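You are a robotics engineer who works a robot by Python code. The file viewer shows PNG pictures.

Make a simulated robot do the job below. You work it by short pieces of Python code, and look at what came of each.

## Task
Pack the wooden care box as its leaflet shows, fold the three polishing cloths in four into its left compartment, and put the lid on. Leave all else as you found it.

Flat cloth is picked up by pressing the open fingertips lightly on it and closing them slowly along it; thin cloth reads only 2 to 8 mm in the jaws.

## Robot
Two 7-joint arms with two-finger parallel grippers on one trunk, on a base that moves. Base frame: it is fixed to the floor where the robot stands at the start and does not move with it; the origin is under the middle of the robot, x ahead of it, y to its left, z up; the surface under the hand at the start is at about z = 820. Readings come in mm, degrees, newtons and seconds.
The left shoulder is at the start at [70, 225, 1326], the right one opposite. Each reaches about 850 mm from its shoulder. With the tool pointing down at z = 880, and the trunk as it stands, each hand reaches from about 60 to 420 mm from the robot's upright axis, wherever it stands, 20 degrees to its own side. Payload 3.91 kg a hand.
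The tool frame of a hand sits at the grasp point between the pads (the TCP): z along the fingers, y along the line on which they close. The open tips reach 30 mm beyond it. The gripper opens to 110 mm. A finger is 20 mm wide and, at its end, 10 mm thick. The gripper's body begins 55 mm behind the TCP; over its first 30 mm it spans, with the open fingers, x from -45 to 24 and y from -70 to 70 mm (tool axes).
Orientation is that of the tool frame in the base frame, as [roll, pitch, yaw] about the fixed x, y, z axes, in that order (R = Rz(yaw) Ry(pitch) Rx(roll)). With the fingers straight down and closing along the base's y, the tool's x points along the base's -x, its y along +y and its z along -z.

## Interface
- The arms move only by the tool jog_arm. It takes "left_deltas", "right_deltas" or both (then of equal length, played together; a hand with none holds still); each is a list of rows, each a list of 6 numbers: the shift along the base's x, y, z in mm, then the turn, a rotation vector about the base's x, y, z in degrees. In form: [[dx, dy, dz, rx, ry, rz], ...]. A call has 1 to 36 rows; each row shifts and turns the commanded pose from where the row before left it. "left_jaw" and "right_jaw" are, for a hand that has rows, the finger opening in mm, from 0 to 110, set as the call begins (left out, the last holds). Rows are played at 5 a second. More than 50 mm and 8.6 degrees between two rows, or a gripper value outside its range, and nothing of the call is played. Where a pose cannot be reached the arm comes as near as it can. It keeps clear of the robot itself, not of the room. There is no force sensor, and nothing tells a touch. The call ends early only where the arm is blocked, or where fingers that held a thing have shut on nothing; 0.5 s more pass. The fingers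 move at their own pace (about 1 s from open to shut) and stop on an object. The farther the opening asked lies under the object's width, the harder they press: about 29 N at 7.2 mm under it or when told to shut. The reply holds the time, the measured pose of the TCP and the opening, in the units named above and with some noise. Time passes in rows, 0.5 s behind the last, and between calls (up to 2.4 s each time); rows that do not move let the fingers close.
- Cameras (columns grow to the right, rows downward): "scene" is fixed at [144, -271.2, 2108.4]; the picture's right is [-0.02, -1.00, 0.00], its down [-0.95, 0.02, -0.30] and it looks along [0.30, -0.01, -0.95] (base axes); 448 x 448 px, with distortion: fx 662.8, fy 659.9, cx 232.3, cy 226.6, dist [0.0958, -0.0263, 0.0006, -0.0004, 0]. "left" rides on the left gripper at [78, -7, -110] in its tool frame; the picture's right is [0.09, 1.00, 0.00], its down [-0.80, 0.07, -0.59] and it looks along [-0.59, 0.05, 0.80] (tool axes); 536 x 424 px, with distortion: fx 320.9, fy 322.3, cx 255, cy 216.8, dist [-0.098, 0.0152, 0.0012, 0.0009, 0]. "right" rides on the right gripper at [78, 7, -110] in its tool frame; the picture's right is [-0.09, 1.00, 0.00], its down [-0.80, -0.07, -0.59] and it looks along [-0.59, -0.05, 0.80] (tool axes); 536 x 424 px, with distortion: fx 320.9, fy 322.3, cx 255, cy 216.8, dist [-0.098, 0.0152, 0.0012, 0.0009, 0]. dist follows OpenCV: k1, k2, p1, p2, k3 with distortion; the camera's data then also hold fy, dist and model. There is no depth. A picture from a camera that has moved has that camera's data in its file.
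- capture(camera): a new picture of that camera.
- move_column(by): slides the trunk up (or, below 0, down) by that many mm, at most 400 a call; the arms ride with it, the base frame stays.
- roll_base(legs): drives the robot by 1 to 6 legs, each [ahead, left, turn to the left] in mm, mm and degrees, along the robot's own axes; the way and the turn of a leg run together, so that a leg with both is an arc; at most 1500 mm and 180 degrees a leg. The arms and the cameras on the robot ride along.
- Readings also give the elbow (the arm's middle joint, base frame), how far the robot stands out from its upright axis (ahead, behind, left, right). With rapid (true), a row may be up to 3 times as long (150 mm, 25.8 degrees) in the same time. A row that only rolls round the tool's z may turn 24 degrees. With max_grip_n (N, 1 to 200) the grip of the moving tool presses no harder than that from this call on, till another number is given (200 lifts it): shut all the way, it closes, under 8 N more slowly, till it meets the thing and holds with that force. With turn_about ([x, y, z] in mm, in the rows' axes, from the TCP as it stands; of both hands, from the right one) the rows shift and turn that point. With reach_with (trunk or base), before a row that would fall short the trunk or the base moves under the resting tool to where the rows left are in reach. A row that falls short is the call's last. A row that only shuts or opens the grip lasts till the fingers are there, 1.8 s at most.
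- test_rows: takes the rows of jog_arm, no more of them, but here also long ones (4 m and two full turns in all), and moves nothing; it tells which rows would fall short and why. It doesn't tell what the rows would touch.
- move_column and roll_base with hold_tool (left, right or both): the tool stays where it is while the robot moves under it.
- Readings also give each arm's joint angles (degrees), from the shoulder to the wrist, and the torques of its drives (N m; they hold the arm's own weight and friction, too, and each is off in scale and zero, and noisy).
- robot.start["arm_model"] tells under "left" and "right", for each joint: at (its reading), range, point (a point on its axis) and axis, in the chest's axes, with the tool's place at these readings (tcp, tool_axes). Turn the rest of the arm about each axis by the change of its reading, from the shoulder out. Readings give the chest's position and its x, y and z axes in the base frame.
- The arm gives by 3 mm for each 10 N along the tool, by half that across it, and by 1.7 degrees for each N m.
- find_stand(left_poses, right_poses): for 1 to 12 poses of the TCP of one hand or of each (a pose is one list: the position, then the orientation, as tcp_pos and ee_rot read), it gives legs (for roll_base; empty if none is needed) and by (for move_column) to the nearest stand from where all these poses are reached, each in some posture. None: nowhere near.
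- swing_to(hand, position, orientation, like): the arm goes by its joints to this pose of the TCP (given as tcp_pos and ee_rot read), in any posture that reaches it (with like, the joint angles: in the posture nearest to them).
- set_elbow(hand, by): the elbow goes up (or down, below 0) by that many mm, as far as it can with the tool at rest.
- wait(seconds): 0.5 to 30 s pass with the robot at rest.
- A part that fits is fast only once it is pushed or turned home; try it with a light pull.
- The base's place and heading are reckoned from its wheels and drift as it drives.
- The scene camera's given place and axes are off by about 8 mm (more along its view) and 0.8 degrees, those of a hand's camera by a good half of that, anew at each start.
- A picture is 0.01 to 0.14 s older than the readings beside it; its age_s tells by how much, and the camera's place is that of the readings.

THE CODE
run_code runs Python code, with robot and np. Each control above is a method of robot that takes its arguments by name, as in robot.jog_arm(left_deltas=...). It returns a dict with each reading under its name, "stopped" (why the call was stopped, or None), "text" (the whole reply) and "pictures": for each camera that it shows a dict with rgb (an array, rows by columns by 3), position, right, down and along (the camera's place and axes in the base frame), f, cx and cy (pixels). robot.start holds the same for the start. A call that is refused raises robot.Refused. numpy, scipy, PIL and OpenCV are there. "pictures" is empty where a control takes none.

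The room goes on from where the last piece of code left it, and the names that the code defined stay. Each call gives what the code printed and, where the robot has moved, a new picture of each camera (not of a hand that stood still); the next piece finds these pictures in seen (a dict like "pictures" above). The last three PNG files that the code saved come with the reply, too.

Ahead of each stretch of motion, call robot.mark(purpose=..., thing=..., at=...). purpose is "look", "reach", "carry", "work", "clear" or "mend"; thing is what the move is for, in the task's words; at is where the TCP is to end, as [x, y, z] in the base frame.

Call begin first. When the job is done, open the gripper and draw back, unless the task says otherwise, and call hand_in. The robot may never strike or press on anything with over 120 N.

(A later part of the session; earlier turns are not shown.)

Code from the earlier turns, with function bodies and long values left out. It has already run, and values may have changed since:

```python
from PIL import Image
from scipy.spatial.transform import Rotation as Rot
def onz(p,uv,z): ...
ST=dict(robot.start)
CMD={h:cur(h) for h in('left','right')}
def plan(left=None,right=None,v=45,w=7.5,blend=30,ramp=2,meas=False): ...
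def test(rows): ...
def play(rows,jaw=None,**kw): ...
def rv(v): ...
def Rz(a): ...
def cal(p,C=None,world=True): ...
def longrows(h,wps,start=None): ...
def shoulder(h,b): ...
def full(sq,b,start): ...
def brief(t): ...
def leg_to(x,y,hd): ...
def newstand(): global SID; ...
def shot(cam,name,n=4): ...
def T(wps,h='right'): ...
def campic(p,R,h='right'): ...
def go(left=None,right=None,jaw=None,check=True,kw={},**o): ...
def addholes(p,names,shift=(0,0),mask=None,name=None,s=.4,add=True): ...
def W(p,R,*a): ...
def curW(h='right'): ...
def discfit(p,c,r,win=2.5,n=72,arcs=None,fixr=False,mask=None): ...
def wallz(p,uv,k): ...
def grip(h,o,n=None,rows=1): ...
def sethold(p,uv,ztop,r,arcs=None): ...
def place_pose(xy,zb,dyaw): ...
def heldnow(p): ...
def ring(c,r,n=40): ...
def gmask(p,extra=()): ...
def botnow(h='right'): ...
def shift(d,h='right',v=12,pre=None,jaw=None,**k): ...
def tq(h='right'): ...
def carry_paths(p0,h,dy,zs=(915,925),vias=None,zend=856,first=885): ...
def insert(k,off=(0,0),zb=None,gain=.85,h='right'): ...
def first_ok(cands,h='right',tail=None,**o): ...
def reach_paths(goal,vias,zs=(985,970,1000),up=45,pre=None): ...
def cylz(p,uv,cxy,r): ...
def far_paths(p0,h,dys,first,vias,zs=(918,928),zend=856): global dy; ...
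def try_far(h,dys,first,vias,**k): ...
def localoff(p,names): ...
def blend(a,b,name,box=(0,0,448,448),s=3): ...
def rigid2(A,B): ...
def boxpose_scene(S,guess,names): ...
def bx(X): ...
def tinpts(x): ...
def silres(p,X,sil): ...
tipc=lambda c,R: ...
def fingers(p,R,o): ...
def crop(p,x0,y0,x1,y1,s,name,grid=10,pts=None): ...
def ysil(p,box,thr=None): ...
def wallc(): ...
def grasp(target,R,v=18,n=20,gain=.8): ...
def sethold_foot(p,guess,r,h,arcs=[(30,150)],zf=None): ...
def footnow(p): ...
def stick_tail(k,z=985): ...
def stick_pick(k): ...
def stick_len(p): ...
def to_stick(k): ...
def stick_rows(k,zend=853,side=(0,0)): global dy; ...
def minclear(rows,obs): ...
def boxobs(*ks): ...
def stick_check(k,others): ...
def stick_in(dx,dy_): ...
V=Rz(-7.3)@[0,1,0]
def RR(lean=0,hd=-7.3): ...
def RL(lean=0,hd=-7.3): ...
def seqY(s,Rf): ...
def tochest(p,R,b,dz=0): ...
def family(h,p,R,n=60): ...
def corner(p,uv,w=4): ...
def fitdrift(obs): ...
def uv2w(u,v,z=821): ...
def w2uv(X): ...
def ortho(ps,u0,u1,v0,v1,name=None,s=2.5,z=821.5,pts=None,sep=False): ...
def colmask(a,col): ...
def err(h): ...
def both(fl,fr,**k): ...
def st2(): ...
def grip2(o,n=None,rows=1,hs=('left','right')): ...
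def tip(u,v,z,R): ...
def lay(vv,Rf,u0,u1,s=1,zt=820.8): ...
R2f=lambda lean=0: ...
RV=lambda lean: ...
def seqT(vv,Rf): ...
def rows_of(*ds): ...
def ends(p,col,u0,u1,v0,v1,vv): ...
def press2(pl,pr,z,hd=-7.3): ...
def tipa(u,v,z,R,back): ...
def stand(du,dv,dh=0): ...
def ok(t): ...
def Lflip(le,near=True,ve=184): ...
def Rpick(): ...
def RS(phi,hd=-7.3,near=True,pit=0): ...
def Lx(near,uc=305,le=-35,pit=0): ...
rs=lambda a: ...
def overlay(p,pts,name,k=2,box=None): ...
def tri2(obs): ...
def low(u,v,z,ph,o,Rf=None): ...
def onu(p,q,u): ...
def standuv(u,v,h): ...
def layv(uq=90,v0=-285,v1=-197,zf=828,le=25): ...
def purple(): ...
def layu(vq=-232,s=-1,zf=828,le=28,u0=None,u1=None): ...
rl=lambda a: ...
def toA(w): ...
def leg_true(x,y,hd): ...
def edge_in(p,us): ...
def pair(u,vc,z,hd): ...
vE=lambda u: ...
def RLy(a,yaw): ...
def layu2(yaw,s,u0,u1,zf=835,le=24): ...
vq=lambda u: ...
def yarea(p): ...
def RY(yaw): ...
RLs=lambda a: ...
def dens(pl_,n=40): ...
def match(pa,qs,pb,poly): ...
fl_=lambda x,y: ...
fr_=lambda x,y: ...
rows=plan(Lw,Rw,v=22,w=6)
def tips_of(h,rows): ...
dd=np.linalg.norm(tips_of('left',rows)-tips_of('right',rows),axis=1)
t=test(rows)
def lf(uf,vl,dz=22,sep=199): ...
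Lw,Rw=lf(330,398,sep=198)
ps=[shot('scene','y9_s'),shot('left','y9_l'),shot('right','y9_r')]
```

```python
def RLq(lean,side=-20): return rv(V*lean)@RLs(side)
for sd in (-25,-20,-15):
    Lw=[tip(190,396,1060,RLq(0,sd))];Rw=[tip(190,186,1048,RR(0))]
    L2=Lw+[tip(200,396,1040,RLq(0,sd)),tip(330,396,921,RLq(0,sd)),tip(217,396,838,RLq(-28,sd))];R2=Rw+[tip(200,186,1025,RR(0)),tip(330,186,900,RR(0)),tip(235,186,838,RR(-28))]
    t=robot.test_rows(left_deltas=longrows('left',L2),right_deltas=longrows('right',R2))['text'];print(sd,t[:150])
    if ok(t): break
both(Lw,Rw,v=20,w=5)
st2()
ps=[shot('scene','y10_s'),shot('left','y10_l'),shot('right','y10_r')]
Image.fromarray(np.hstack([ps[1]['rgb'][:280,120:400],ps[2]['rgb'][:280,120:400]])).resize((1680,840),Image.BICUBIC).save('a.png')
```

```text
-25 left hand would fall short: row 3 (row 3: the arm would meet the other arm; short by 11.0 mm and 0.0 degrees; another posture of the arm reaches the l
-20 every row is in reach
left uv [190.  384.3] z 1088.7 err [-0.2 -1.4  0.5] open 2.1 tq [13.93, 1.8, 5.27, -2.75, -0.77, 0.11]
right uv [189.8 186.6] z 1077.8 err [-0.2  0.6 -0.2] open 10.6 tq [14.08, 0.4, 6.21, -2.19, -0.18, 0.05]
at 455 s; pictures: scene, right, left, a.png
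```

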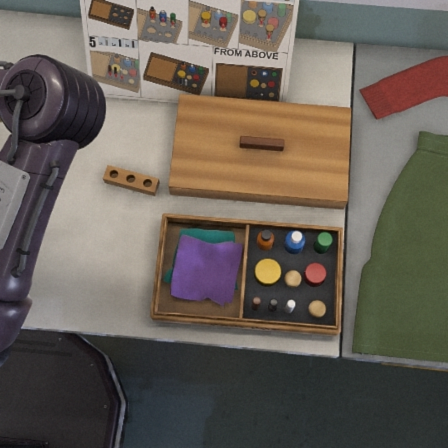

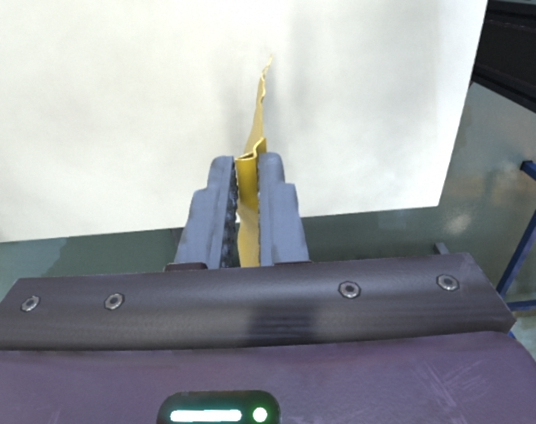

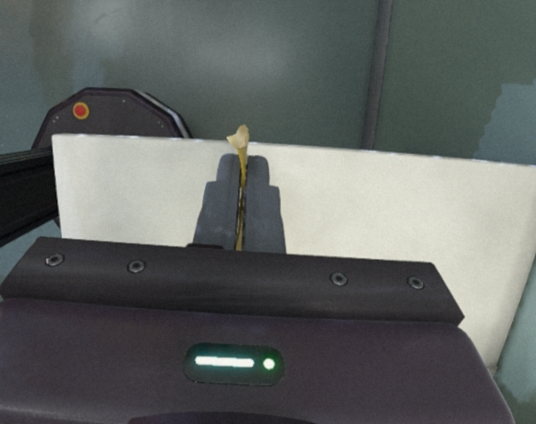

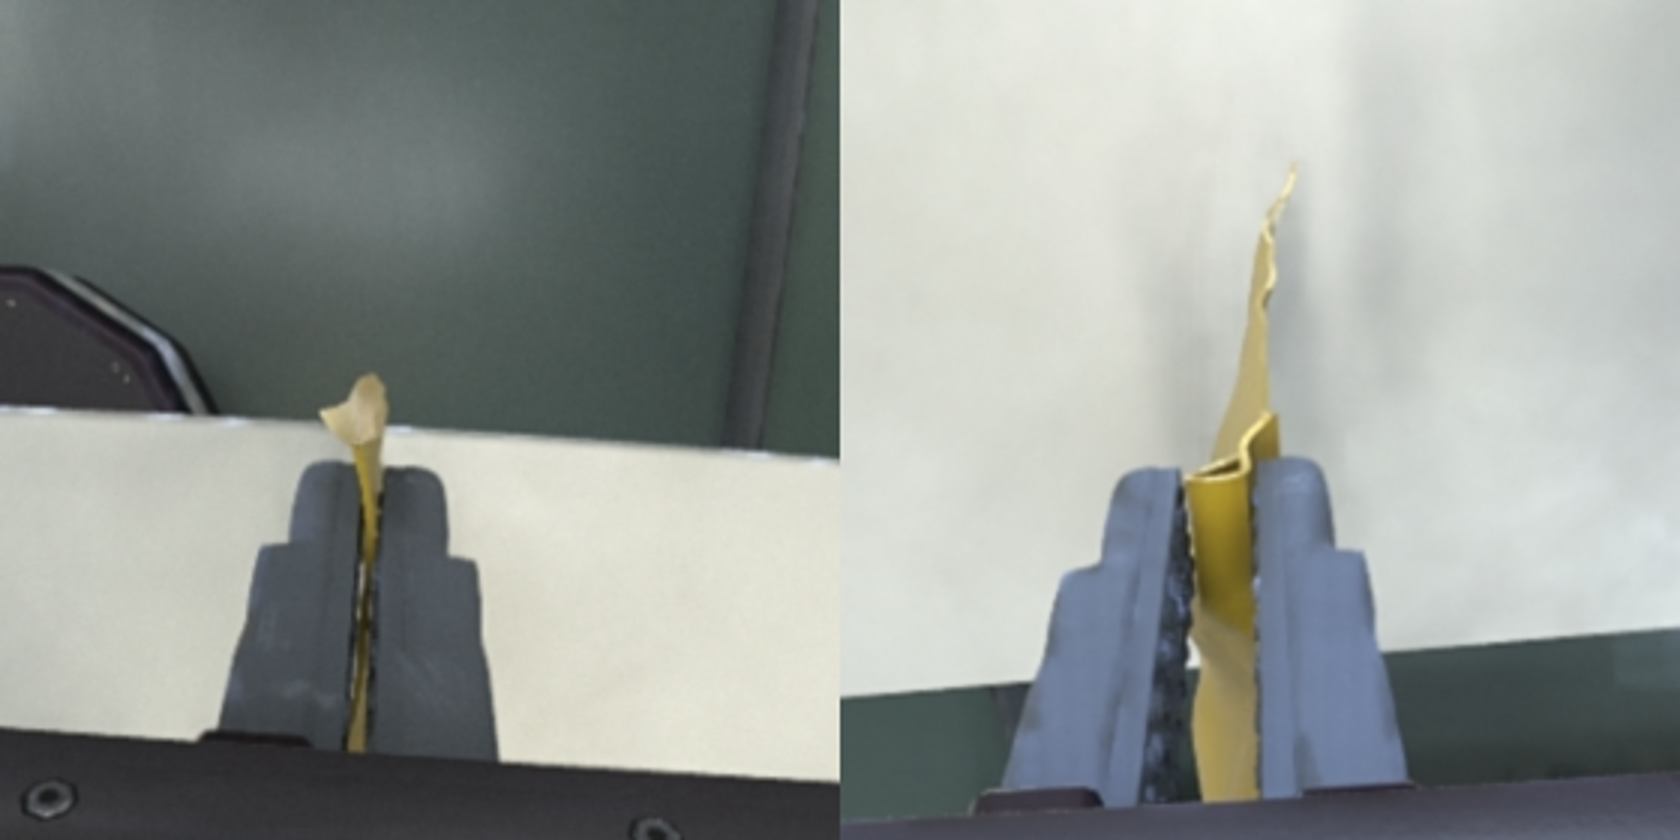

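```python
for z in (840,850,860): print('R',z,np.round(w2uv(onz(cal(ps[2]),(272,53),z))),'L',np.round(w2uv(onz(cal(ps[1]),(244,125),z))))
vl5,vr5=394,184;dz=18
Lw=[tip(198,vl5,1042,RLq(0)),tip(262,vl5,982,RLq(3)),tip(328,vl5,921,RLq(0))]
Rw=[tip(198,vr5,1042-dz,RR(0)),tip(262,vr5,982-dz,RR(3)),tip(328,vr5,921-dz,RR(0))]
both(Lw,Rw,v=20,blend=20)
st2()
ps=[shot('scene','y11_s'),shot('left','y11_l'),shot('right','y11_r')]
ortho(ps[1:],140,400,120,460,'o.png',s=2.2,sep=True)
```

```text
R 840 [168. 169.] L [186. 415.]
R 850 [168. 167.] L [186. 415.]
R 860 [169. 166.] L [186. 415.]
left uv [328.8 382.3] z 949.5 err [ 0.6 -1.5  0.3] open 2.1 tq [18.17, 1.94, 3.05, -3.54, -0.72, 0.04]
right uv [328.1 184.5] z 932.6 err [ 0.2  0.5 -0.4] open 10.6 tq [18.8, 0.1, 5.05, -2.3, -0.12, 0.07]
at 459 s; pictures: scene, right, left, o.png
```

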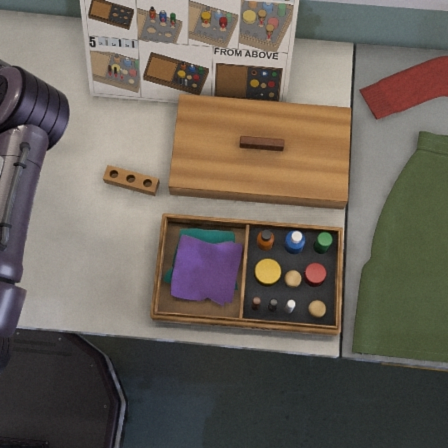

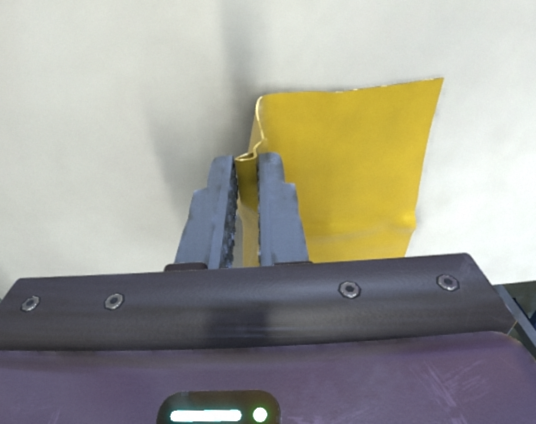

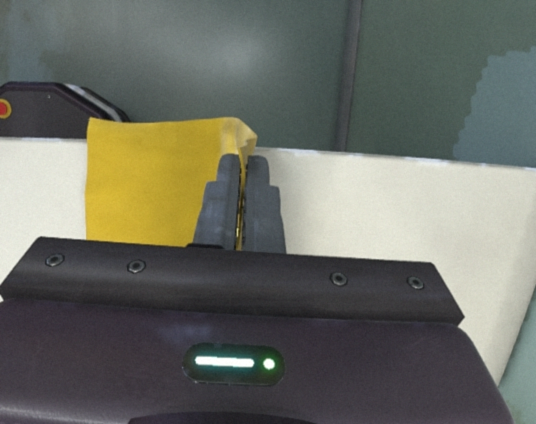

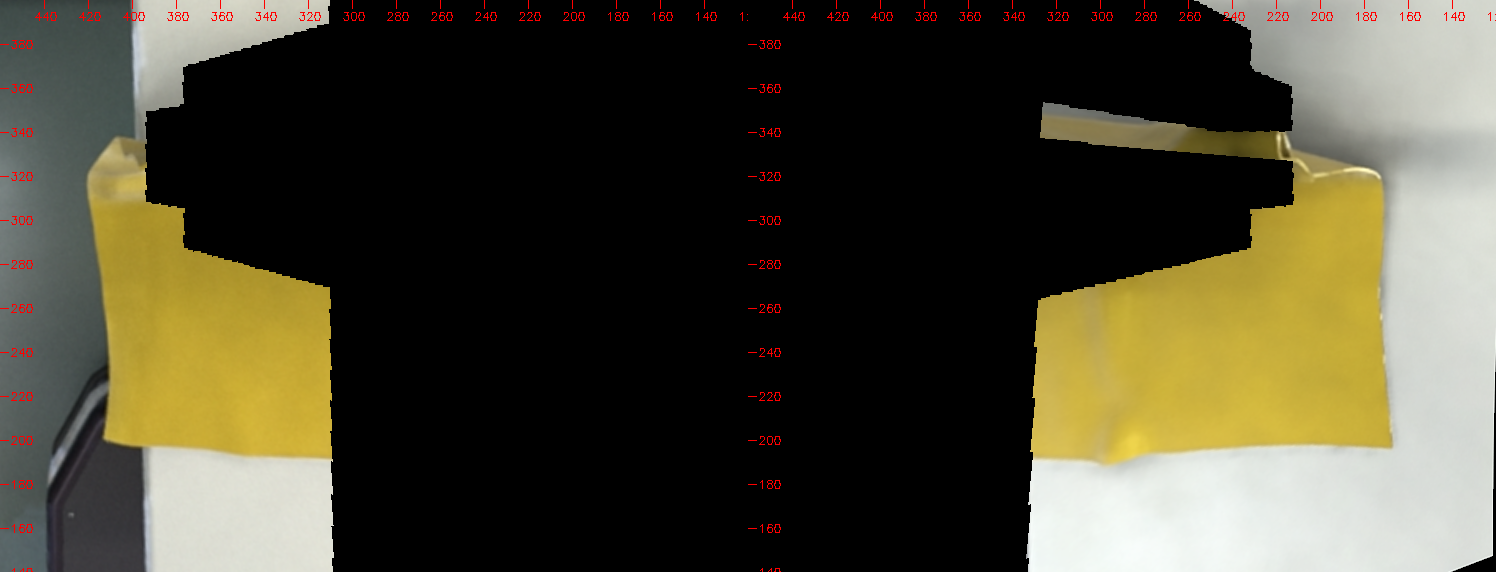

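```python
Lw=[tip(292,vl5,892,RLq(-10)),tip(254,vl5,862,RLq(-21)),tip(225,vl5,840,RLq(-29))]
Rw=[tip(298,vr5,878,RR(-10)),tip(268,vr5,855,RR(-21)),tip(245,vr5,838,RR(-29))]
both(Lw,Rw,v=14,w=5,blend=15)
st2()
ps=[shot('scene','y12_s'),shot('left','y12_l'),shot('right','y12_r')]
ortho(ps[1:],140,400,120,460,'o.png',s=2.2,sep=True)
```

```text
left uv [212.3 381.7] z 865.1 err [ 0.7 -2.2  0.4] open 2.1 tq [13.74, -0.29, 4.77, 1.12, -0.91, -0.5]
right uv [230.6 184.4] z 863.0 err [ 0.2  0.4 -1.2] open 10.6 tq [14.78, -0.8, 5.51, 1.14, -0.01, -0.33]
at 462 s; pictures: scene, right, left, o.png
```

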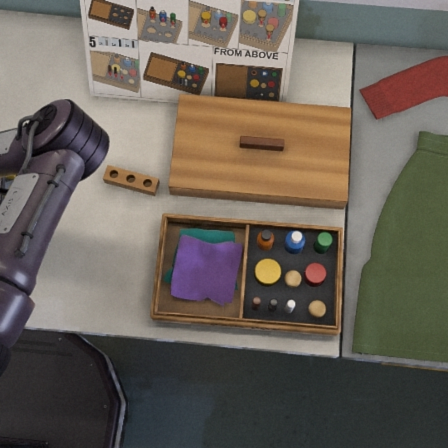

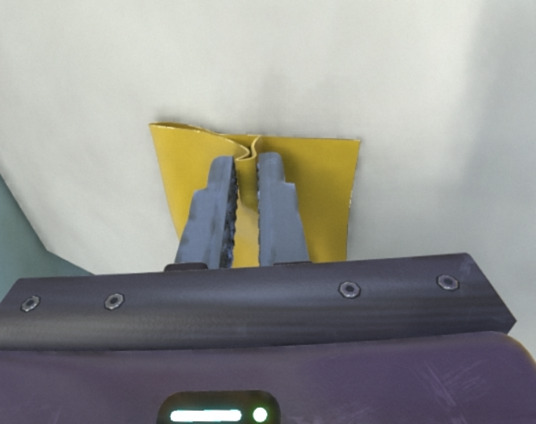

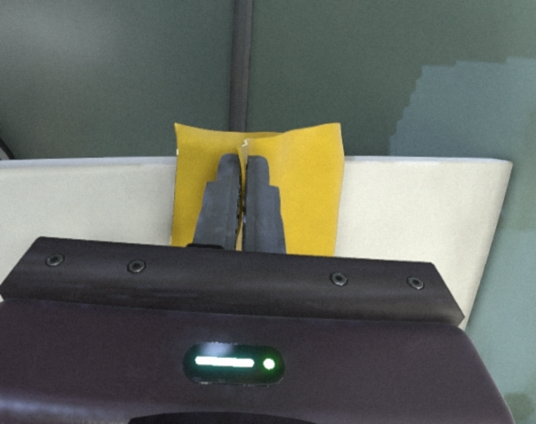

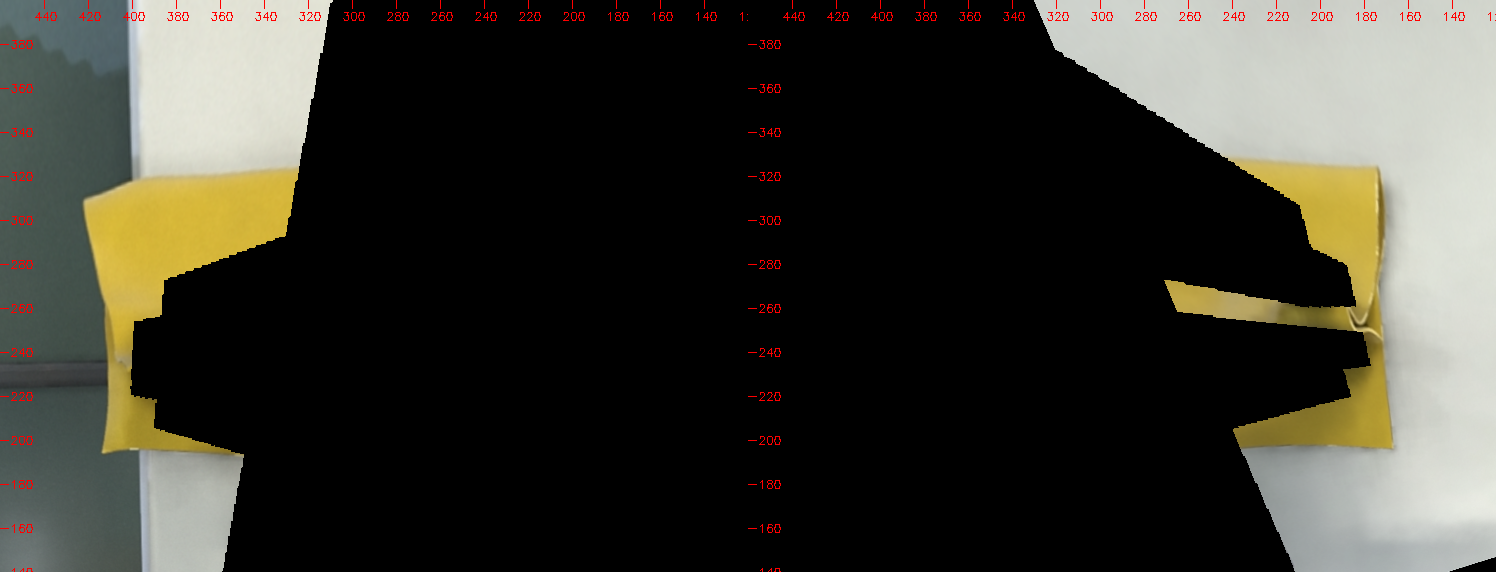

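```python
go(right=[tip(249,vr5,851,RR(-29))],v=8,ramp=1,check=False)
robot.mark(purpose='clear',thing='yellow polishing cloth',at=np.round(uv2w(215,290,960)).tolist())
play({'left':np.zeros((1,6)),'right':np.zeros((1,6))},{'left':22,'right':34})
both([tip(206,vl5,862,RLq(-28,-18)),tip(225,392,935,RLq(-5,5))],[tip(240,vr5,880,RR(-24)),tip(240,170,945,RR(-8))],v=22,blend=20)
st2()
ps=[shot('scene','y13_s'),shot('left','y13_l'),shot('right','y13_r')]
ortho(ps[1:],140,400,120,460,'o.png',s=2.2,sep=True)
```

```text
left uv [223.6 392.6] z 964.8 err [ 0.9 -2.2  0. ] open 22.1 tq [14.15, 0.08, 7.18, -0.07, 0.2, 0.03]
right uv [235.8 170.7] z 973.5 err [ 0.1  0.7 -1.2] open 34.5 tq [15.7, 0.71, 6.6, -0.06, -0.07, -0.09]
at 467 s; pictures: scene, right, left, o.png
```

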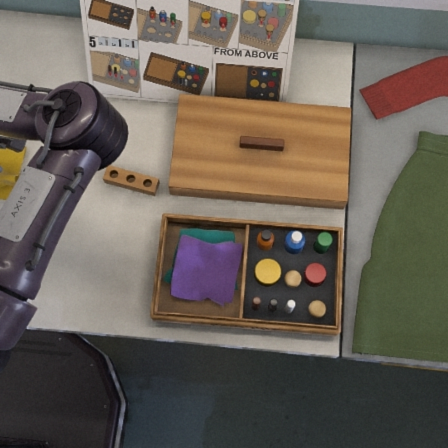

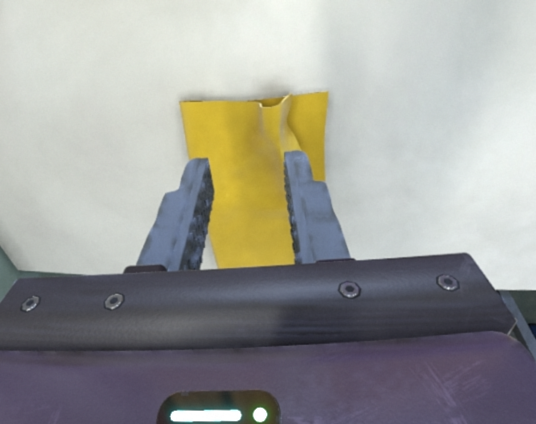

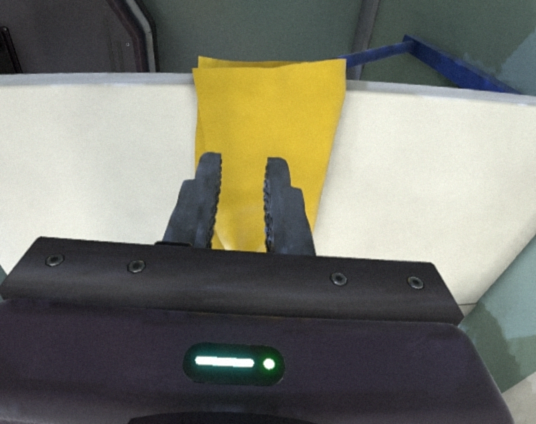

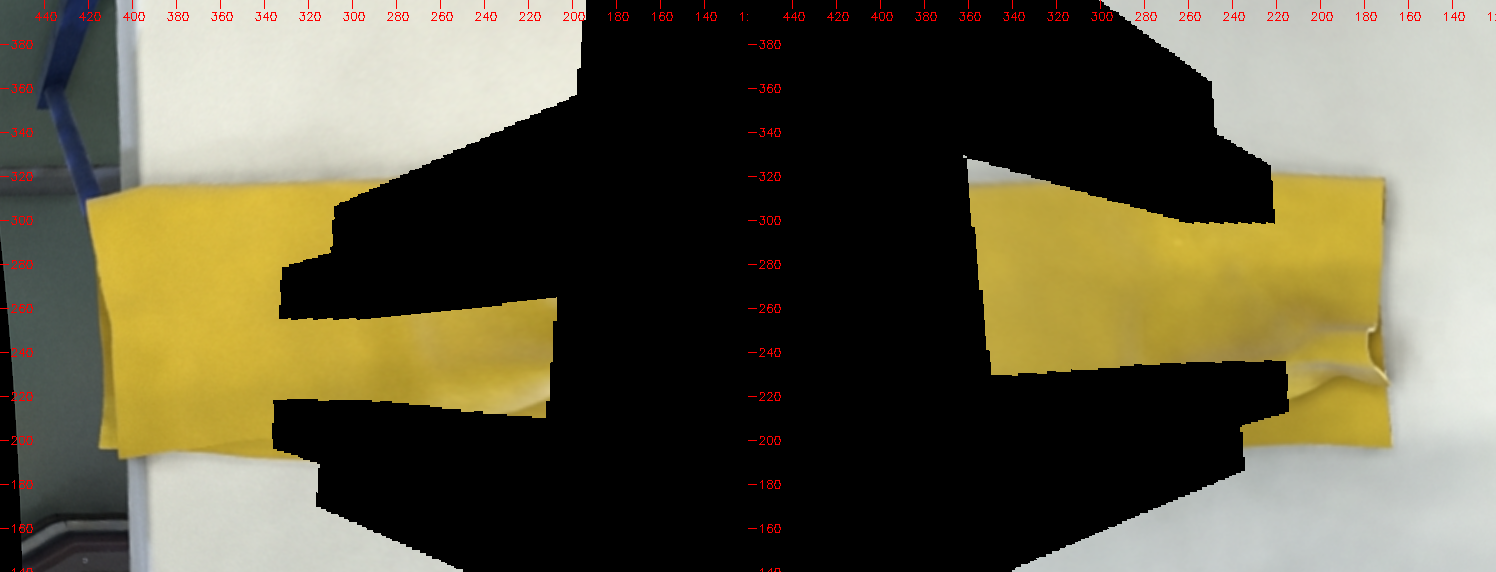

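```python
Image.fromarray(ps[2]['rgb'][70:200,200:350]).resize((1200,1040),Image.BICUBIC).save('a.png')
Image.fromarray(ps[1]['rgb'][40:110,180:360]).resize((1260,490),Image.BICUBIC).save('b.png')
```

```text
at 467 s; pictures: a.png, b.png
```

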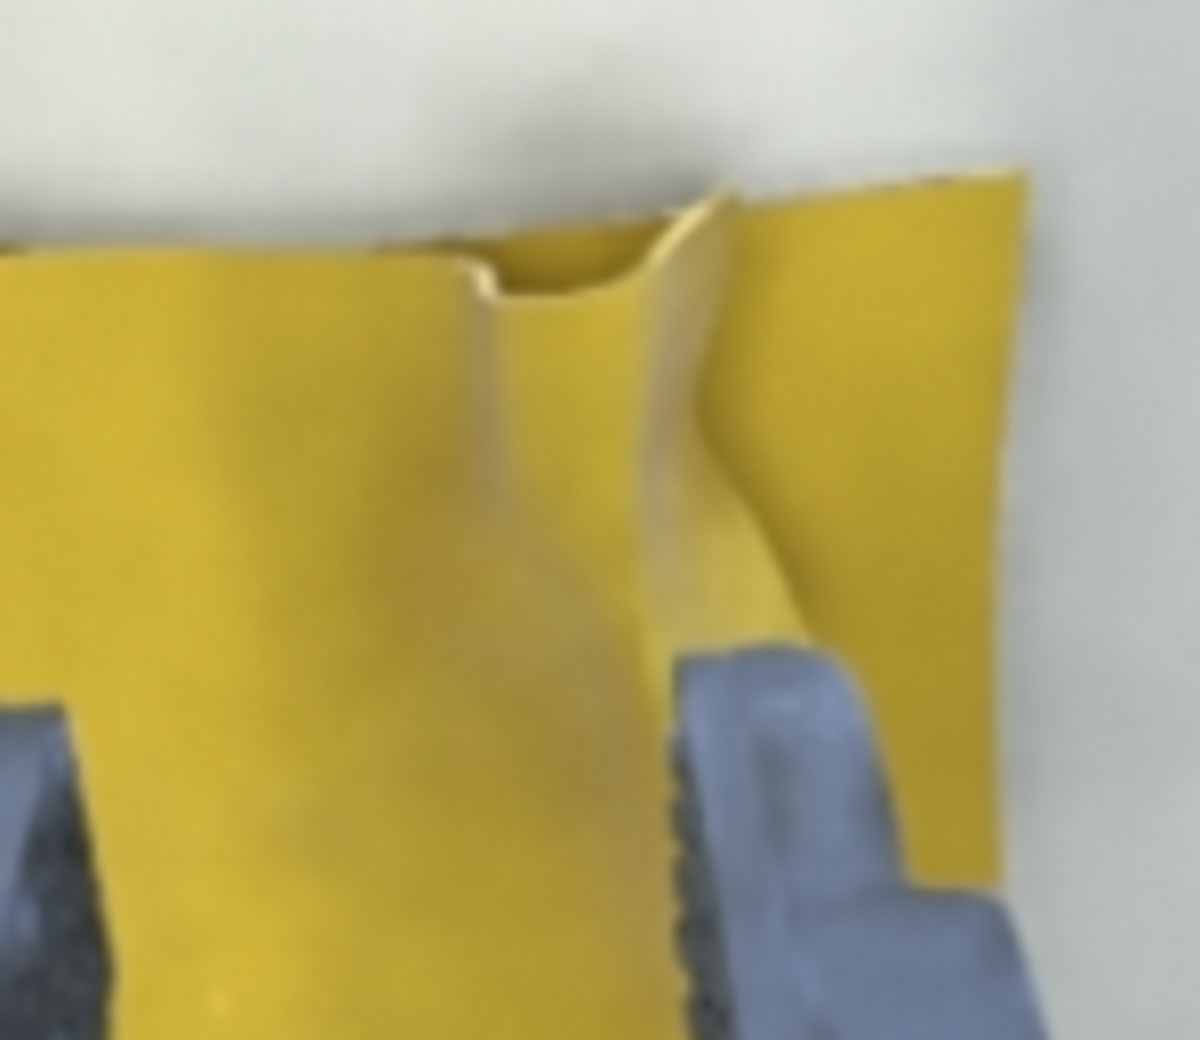

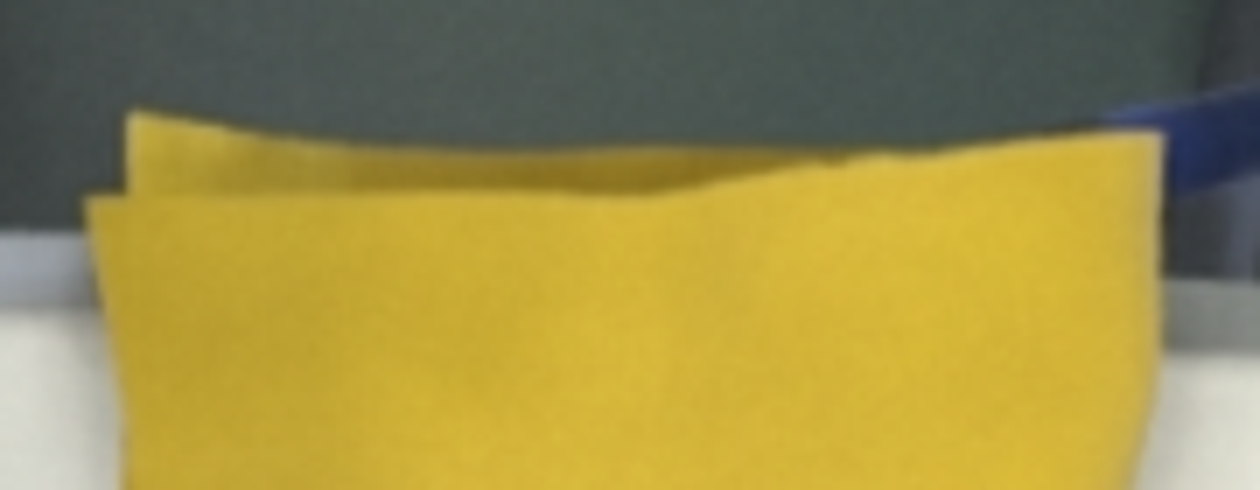

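```python
robot.mark(purpose='work',thing='yellow polishing cloth: smooth the top corner',at=np.round(uv2w(205,188,855)).tolist())
R0=RR(0)
go(right=[tip(228,186,862,R0)+(28,10),tip(232,188,841,R0)+(10,4),tip(241,188,832,R0)+(8,4),tip(243,188,824.6,R0)+(6,1),tip(206,188,824.6,R0)+(9,3),tip(198,184,845,R0)+(14,8),tip(215,165,910,R0)+(25,)],jaw={'right':0},kw=dict(max_grip_n=20))
st2()
ps=[shot('right','y14_r')]
ortho(ps,140,400,120,300,'o.png',s=3)
```

```text
left uv [223.2 392.7] z 964.6 err [ 0.5 -2.  -0.2] open 22.1 tq [13.48, 0.81, 6.99, 0.2, 0.3, -0.05]
right uv [215.7 165.4] z 938.4 err [ 0.8  0.3 -1.6] open 0.0 tq [15.5, -0.44, 6.4, -0.06, -0.17, 0.09]
at 471 s; pictures: scene, right, o.png
```

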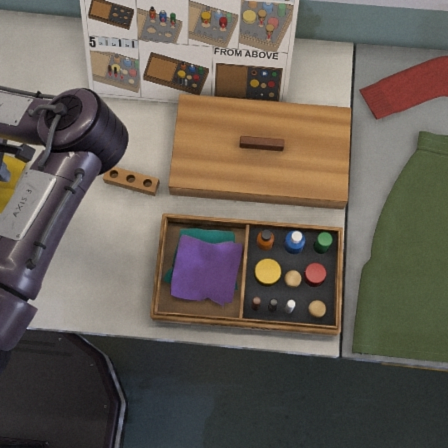

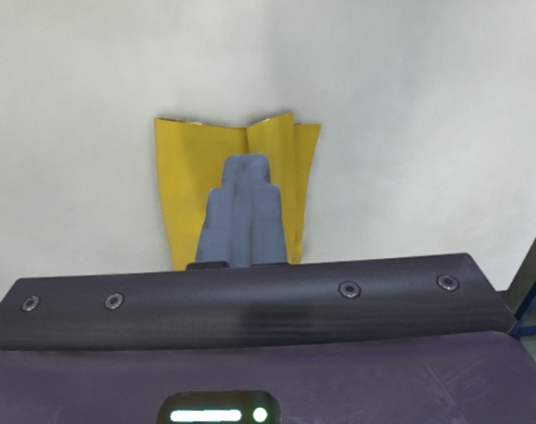

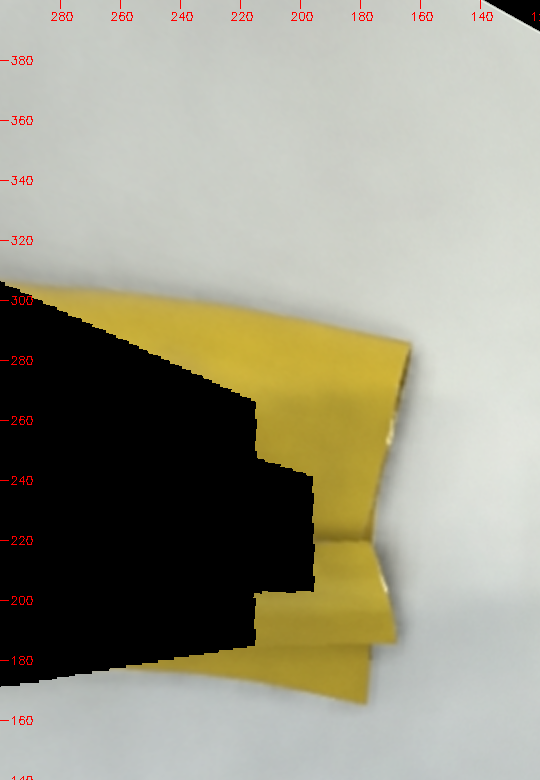

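```python
p=shot('left','y15_l')
ortho([p,ps[0]],140,400,120,460,'o.png',s=2.2,sep=True)
Image.fromarray(ps[0]['rgb'][90:200,130:340]).resize((1470,770),Image.BICUBIC).save('a.png')
```

```text
at 471 s; pictures: o.png, a.png
```

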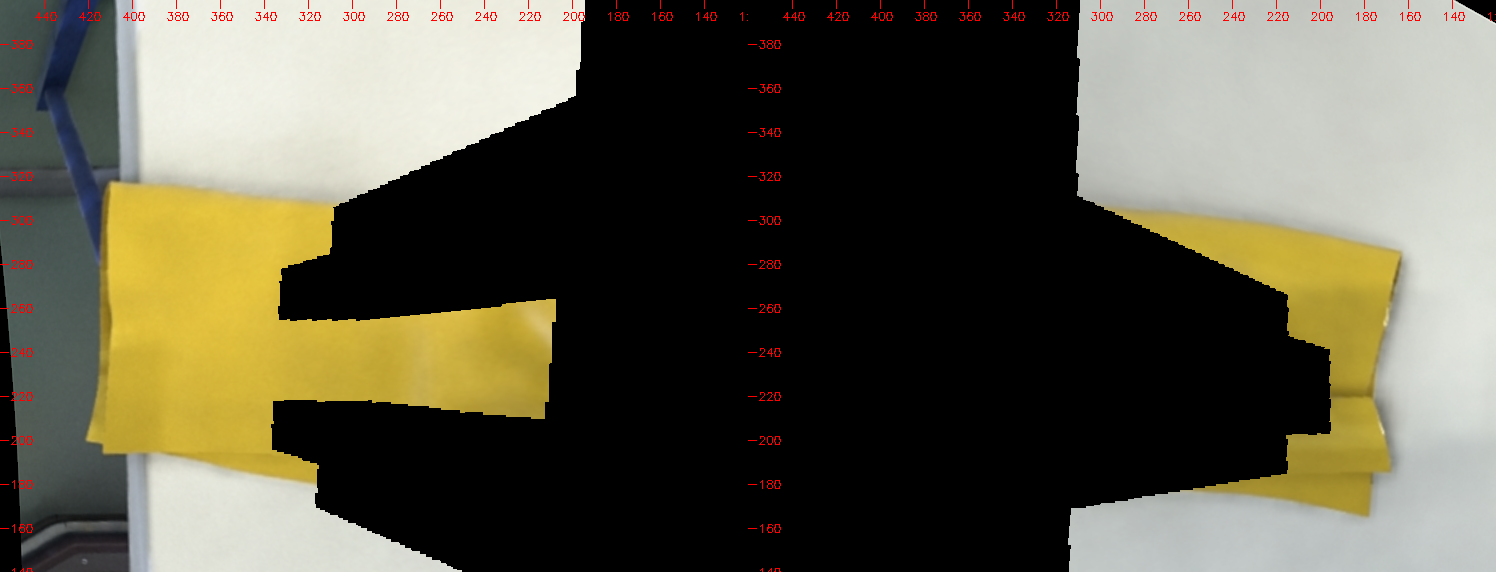

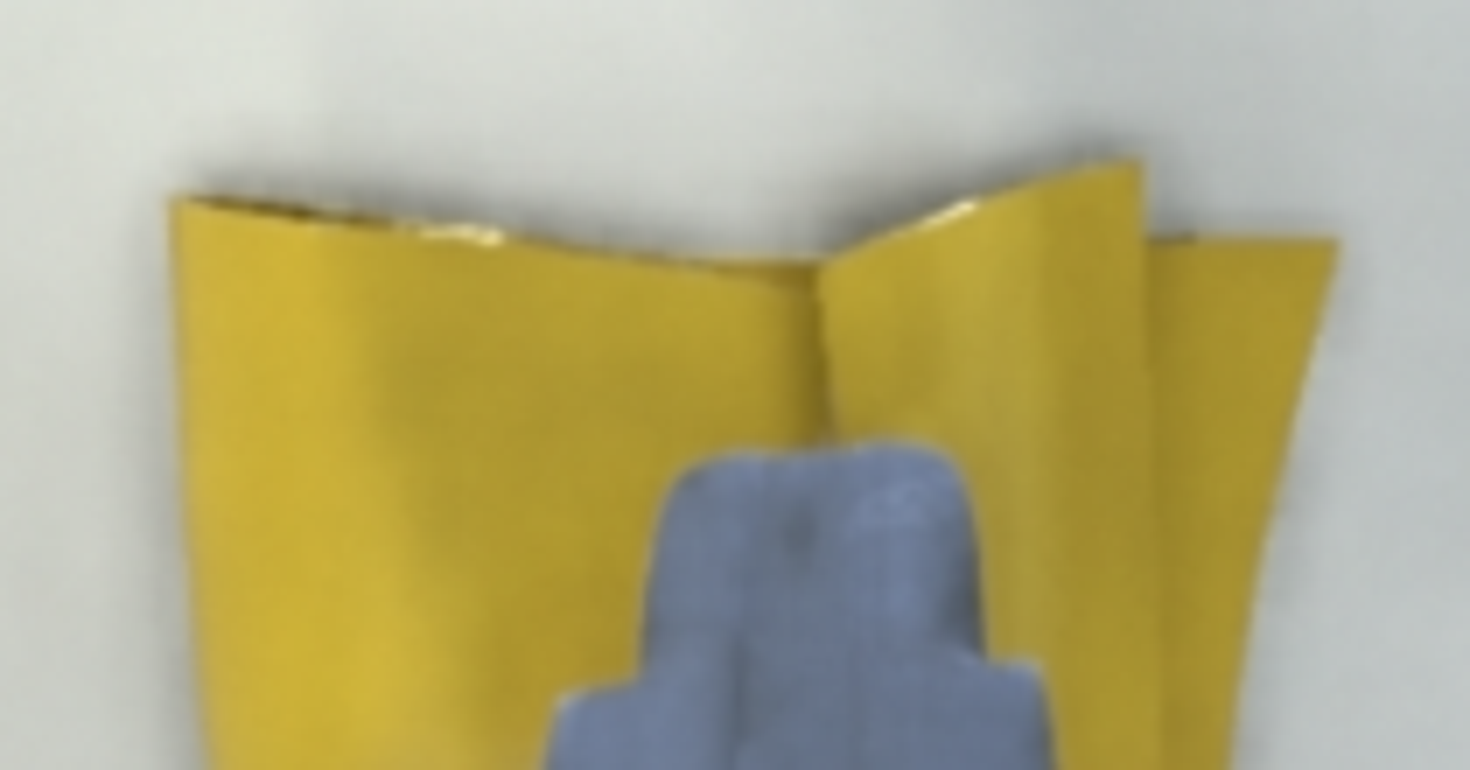

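```python
uc=256
rs=lambda a:RS(a,pit=3)
robot.mark(purpose='reach',thing='yellow polishing cloth: overhanging end',at=np.round(uv2w(uc,415,847)).tolist())
P=(391.8,829.5);o=56
go(left=[tipa(uc,*P,rs(50),85)+(45,35),tipa(uc,*P,rs(50),28)+(25,5)],right=[W(uv2w(170,-30,1040),RR(0))],jaw={'left':o,'right':40})
st2()
p=shot('left','y16_l')
overlay(p,[([uv2w(u,vE(u),820.8) for u in range(150,400,10)],(255,0,0)),([uv2w(u,413.5,819) for u in range(196,320,10)],(0,0,255))],'a.png',4,(170,0,420,260))
```

```text
left uv [253.3 433.7] z 866.7 err [ 0.  -2.5 -0. ] open 55.9 tq [12.69, 4.9, 7.0, 1.72, 0.76, 0.61]
right uv [170.3 -28.9] z 1038.0 err [ 0.5  1.  -2. ] open 40.0 tq [11.83, -2.14, 6.37, -0.4, -0.2, 0.13]
at 475 s; pictures: scene, right, left, a.png
```

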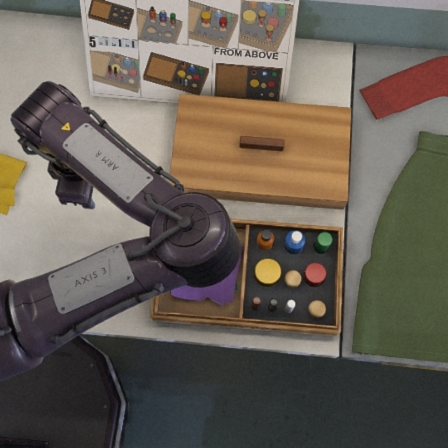

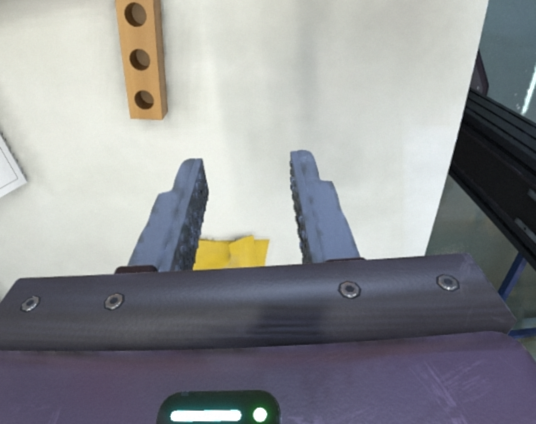

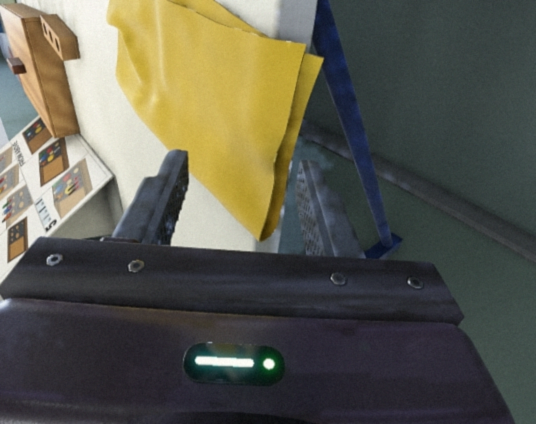

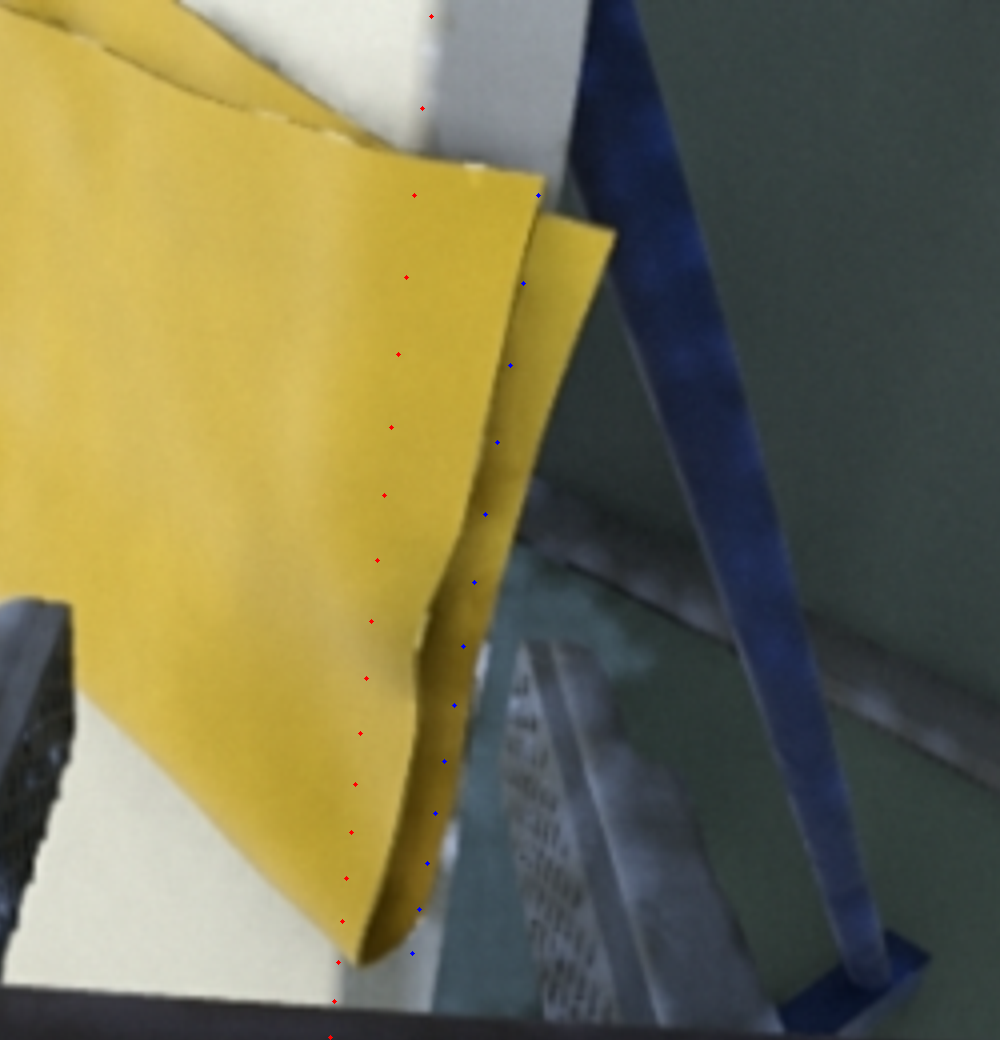

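```python
P=(392+2.3,830)
go(left=[tipa(uc,*P,rs(50),22)+(7,2),tip(uc,*P,rs(50))+(12,)],jaw={'left':64},ramp=1)
pp,Rr=curW('left');Pm=pp+Rr[:,2]*30;print('P',w2uv(Pm),Pm[2],'clear',Rr[:,2]@(uv2w(uc,397.3,820.8)-Pm))
grip('left',0,7.9);print(ST['left_opening'])
if ST['left_opening']>5: grip('left',0,7.9);print(ST['left_opening'])
p=shot('left','y17_l')
pp,Rr=curW('left')
pts=[([pp+Rr@[x,0,z] for x in (10,) for z in (30,25,20,15,10,5,0)],(255,0,0))]
overlay(p,pts,'a.png',5,(160,20,340,250))
```

```text
P [256.6 392. ] 830.7475010054217 clear 2.2208474554493285
10.8
10.8
at 481 s; pictures: scene, left, a.png
```

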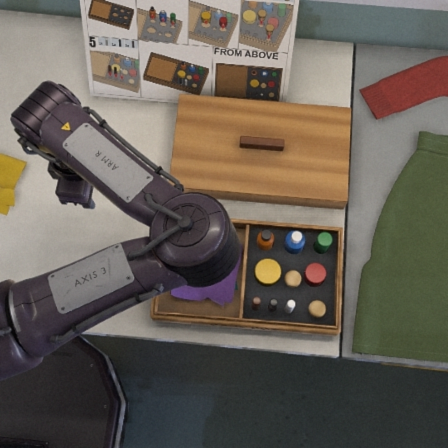

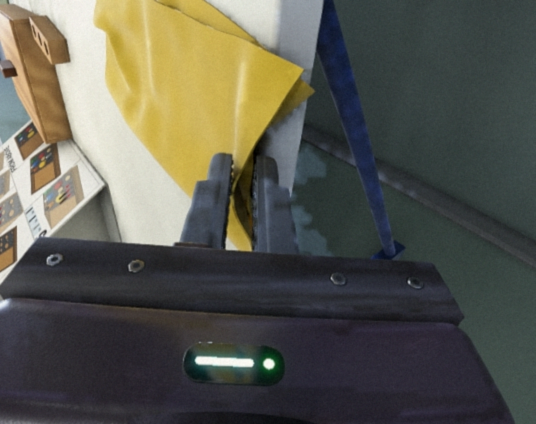

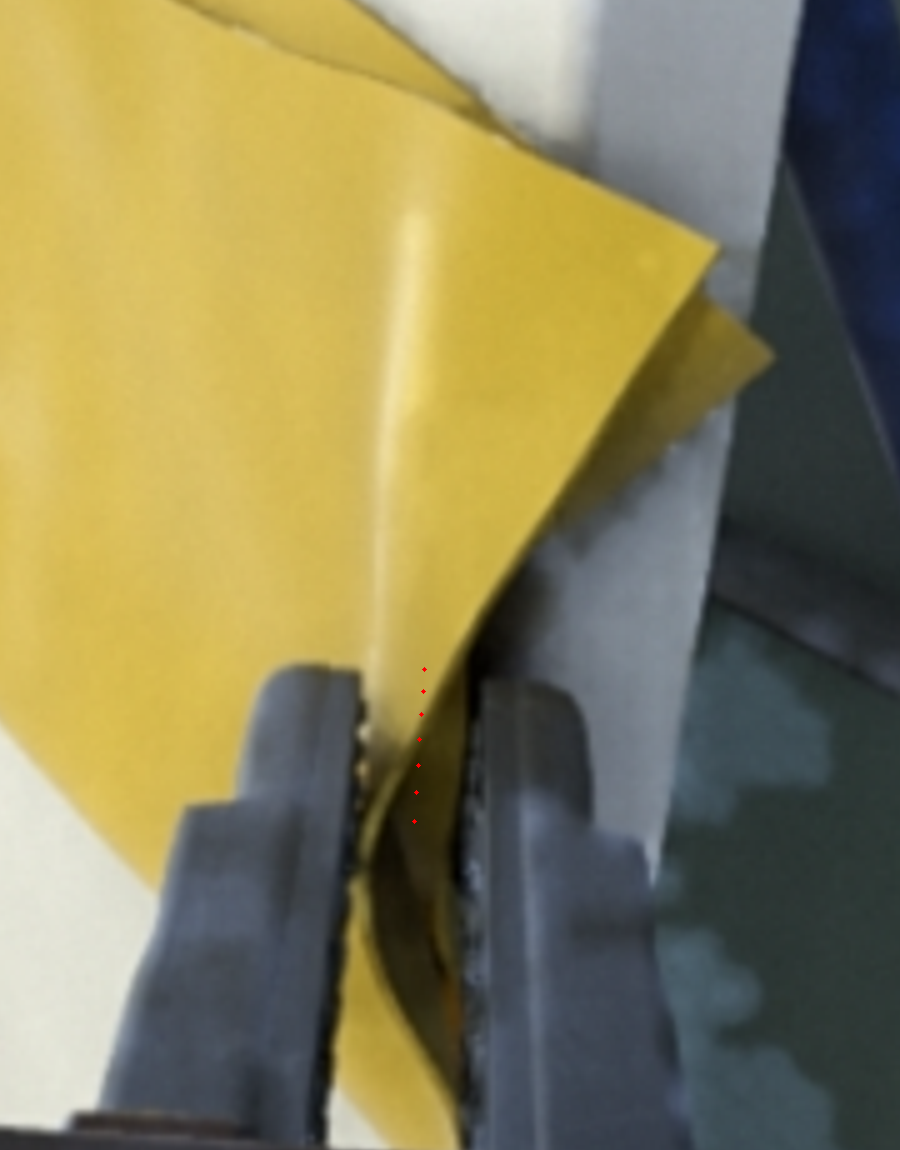

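```python
robot.mark(purpose='mend',thing='yellow polishing cloth: regrip the end flatter',at=np.round(uv2w(uc,427,834)).tolist())
grip('left',56)
go(left=[tip(uc,396+2.3,828,rs(62)),tip(uc,398.3+2.3,825,rs(75))],v=8,w=5,ramp=1)
p0=shot('left','y18_l')
pp,Rr=curW('left');Pm=pp+Rr[:,2]*30;print('P',w2uv(Pm),Pm[2],'clear',Rr[:,2]@(uv2w(uc,397.3,820.8)-Pm))
overlay(p0,[([uv2w(u,vE(u),820.8) for u in range(150,400,10)],(255,0,0)),([uv2w(u,413.5,819) for u in range(196,320,10)],(0,0,255))],'b.png',4,(170,0,420,260))
```

```text
P [256.7 398.4] 825.9375726732031 clear 2.380013409088266
at 485 s; pictures: scene, left, b.png
```

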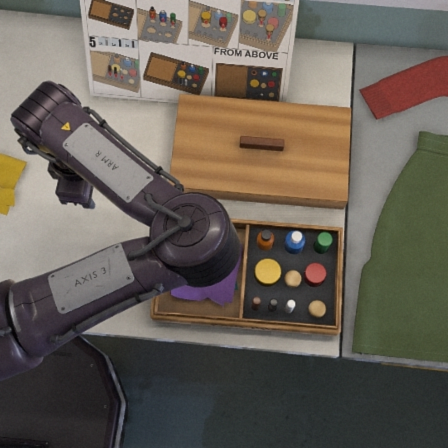

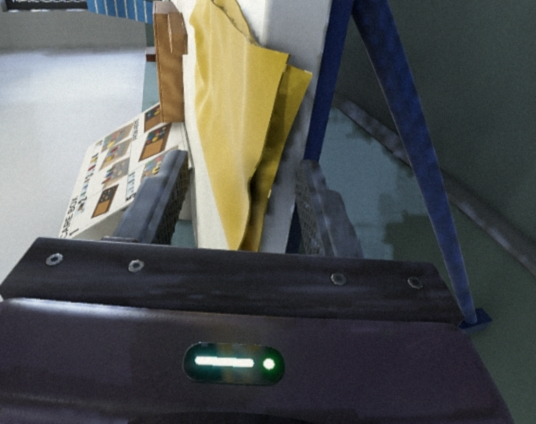

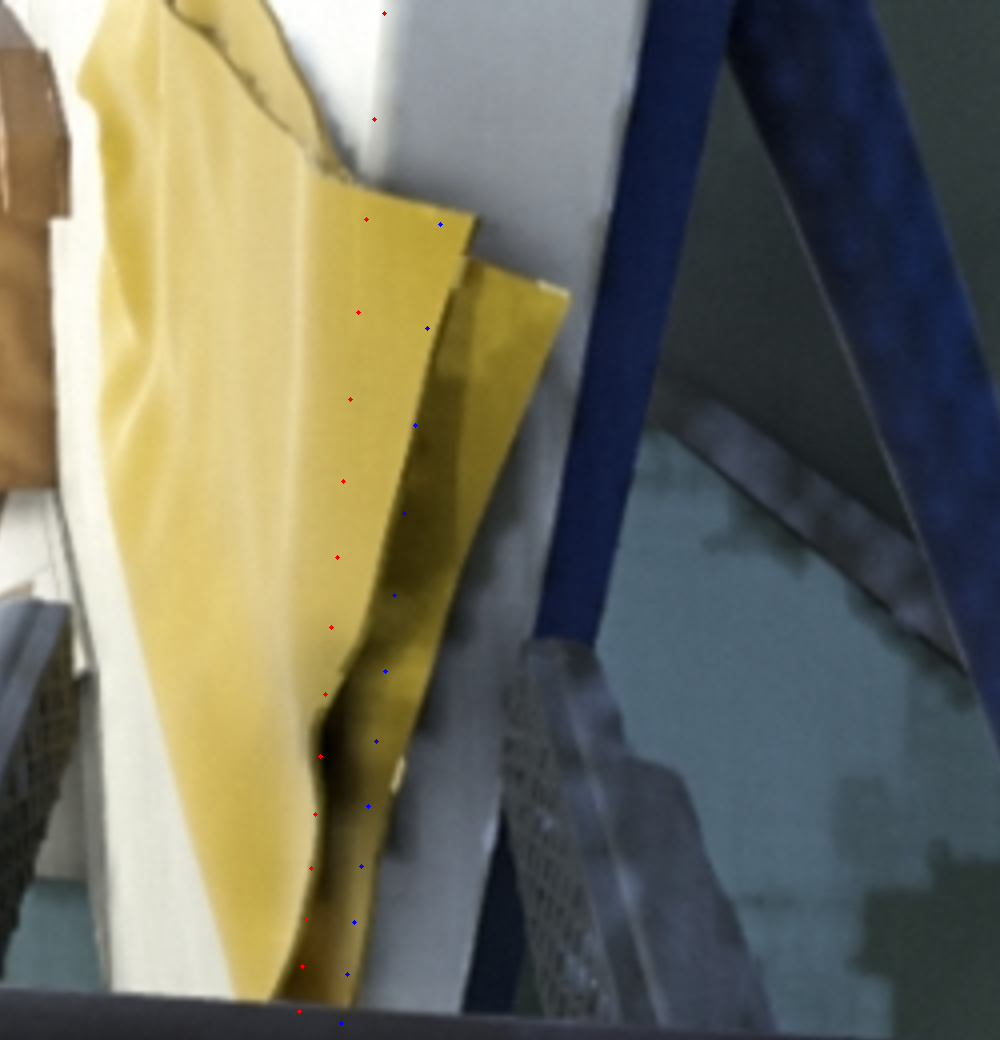

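```python
cv=2.2
go(left=[low(uc,401+cv,805,75,56)+(8,3),low(uc,402+cv,812,75,56)+(8,)],ramp=1,check=False)
grip('left',0,7.9);print(ST['left_opening'])
if ST['left_opening']>5: grip('left',0,7.9);print(ST['left_opening'])
p=shot('left','y19_l')
pp,Rr=curW('left');Pm=pp+Rr[:,2]*30;print('P',w2uv(Pm),Pm[2])
pts=[([pp+Rr@[x,0,z] for x in (10,) for z in (30,25,20,15,10,5,0)],(255,0,0))]
overlay(p,pts,'a.png',5,(160,20,340,250))
```

```text
2.8
P [256.9 395. ] 839.1867681335717
at 490 s; pictures: scene, left, a.png
```

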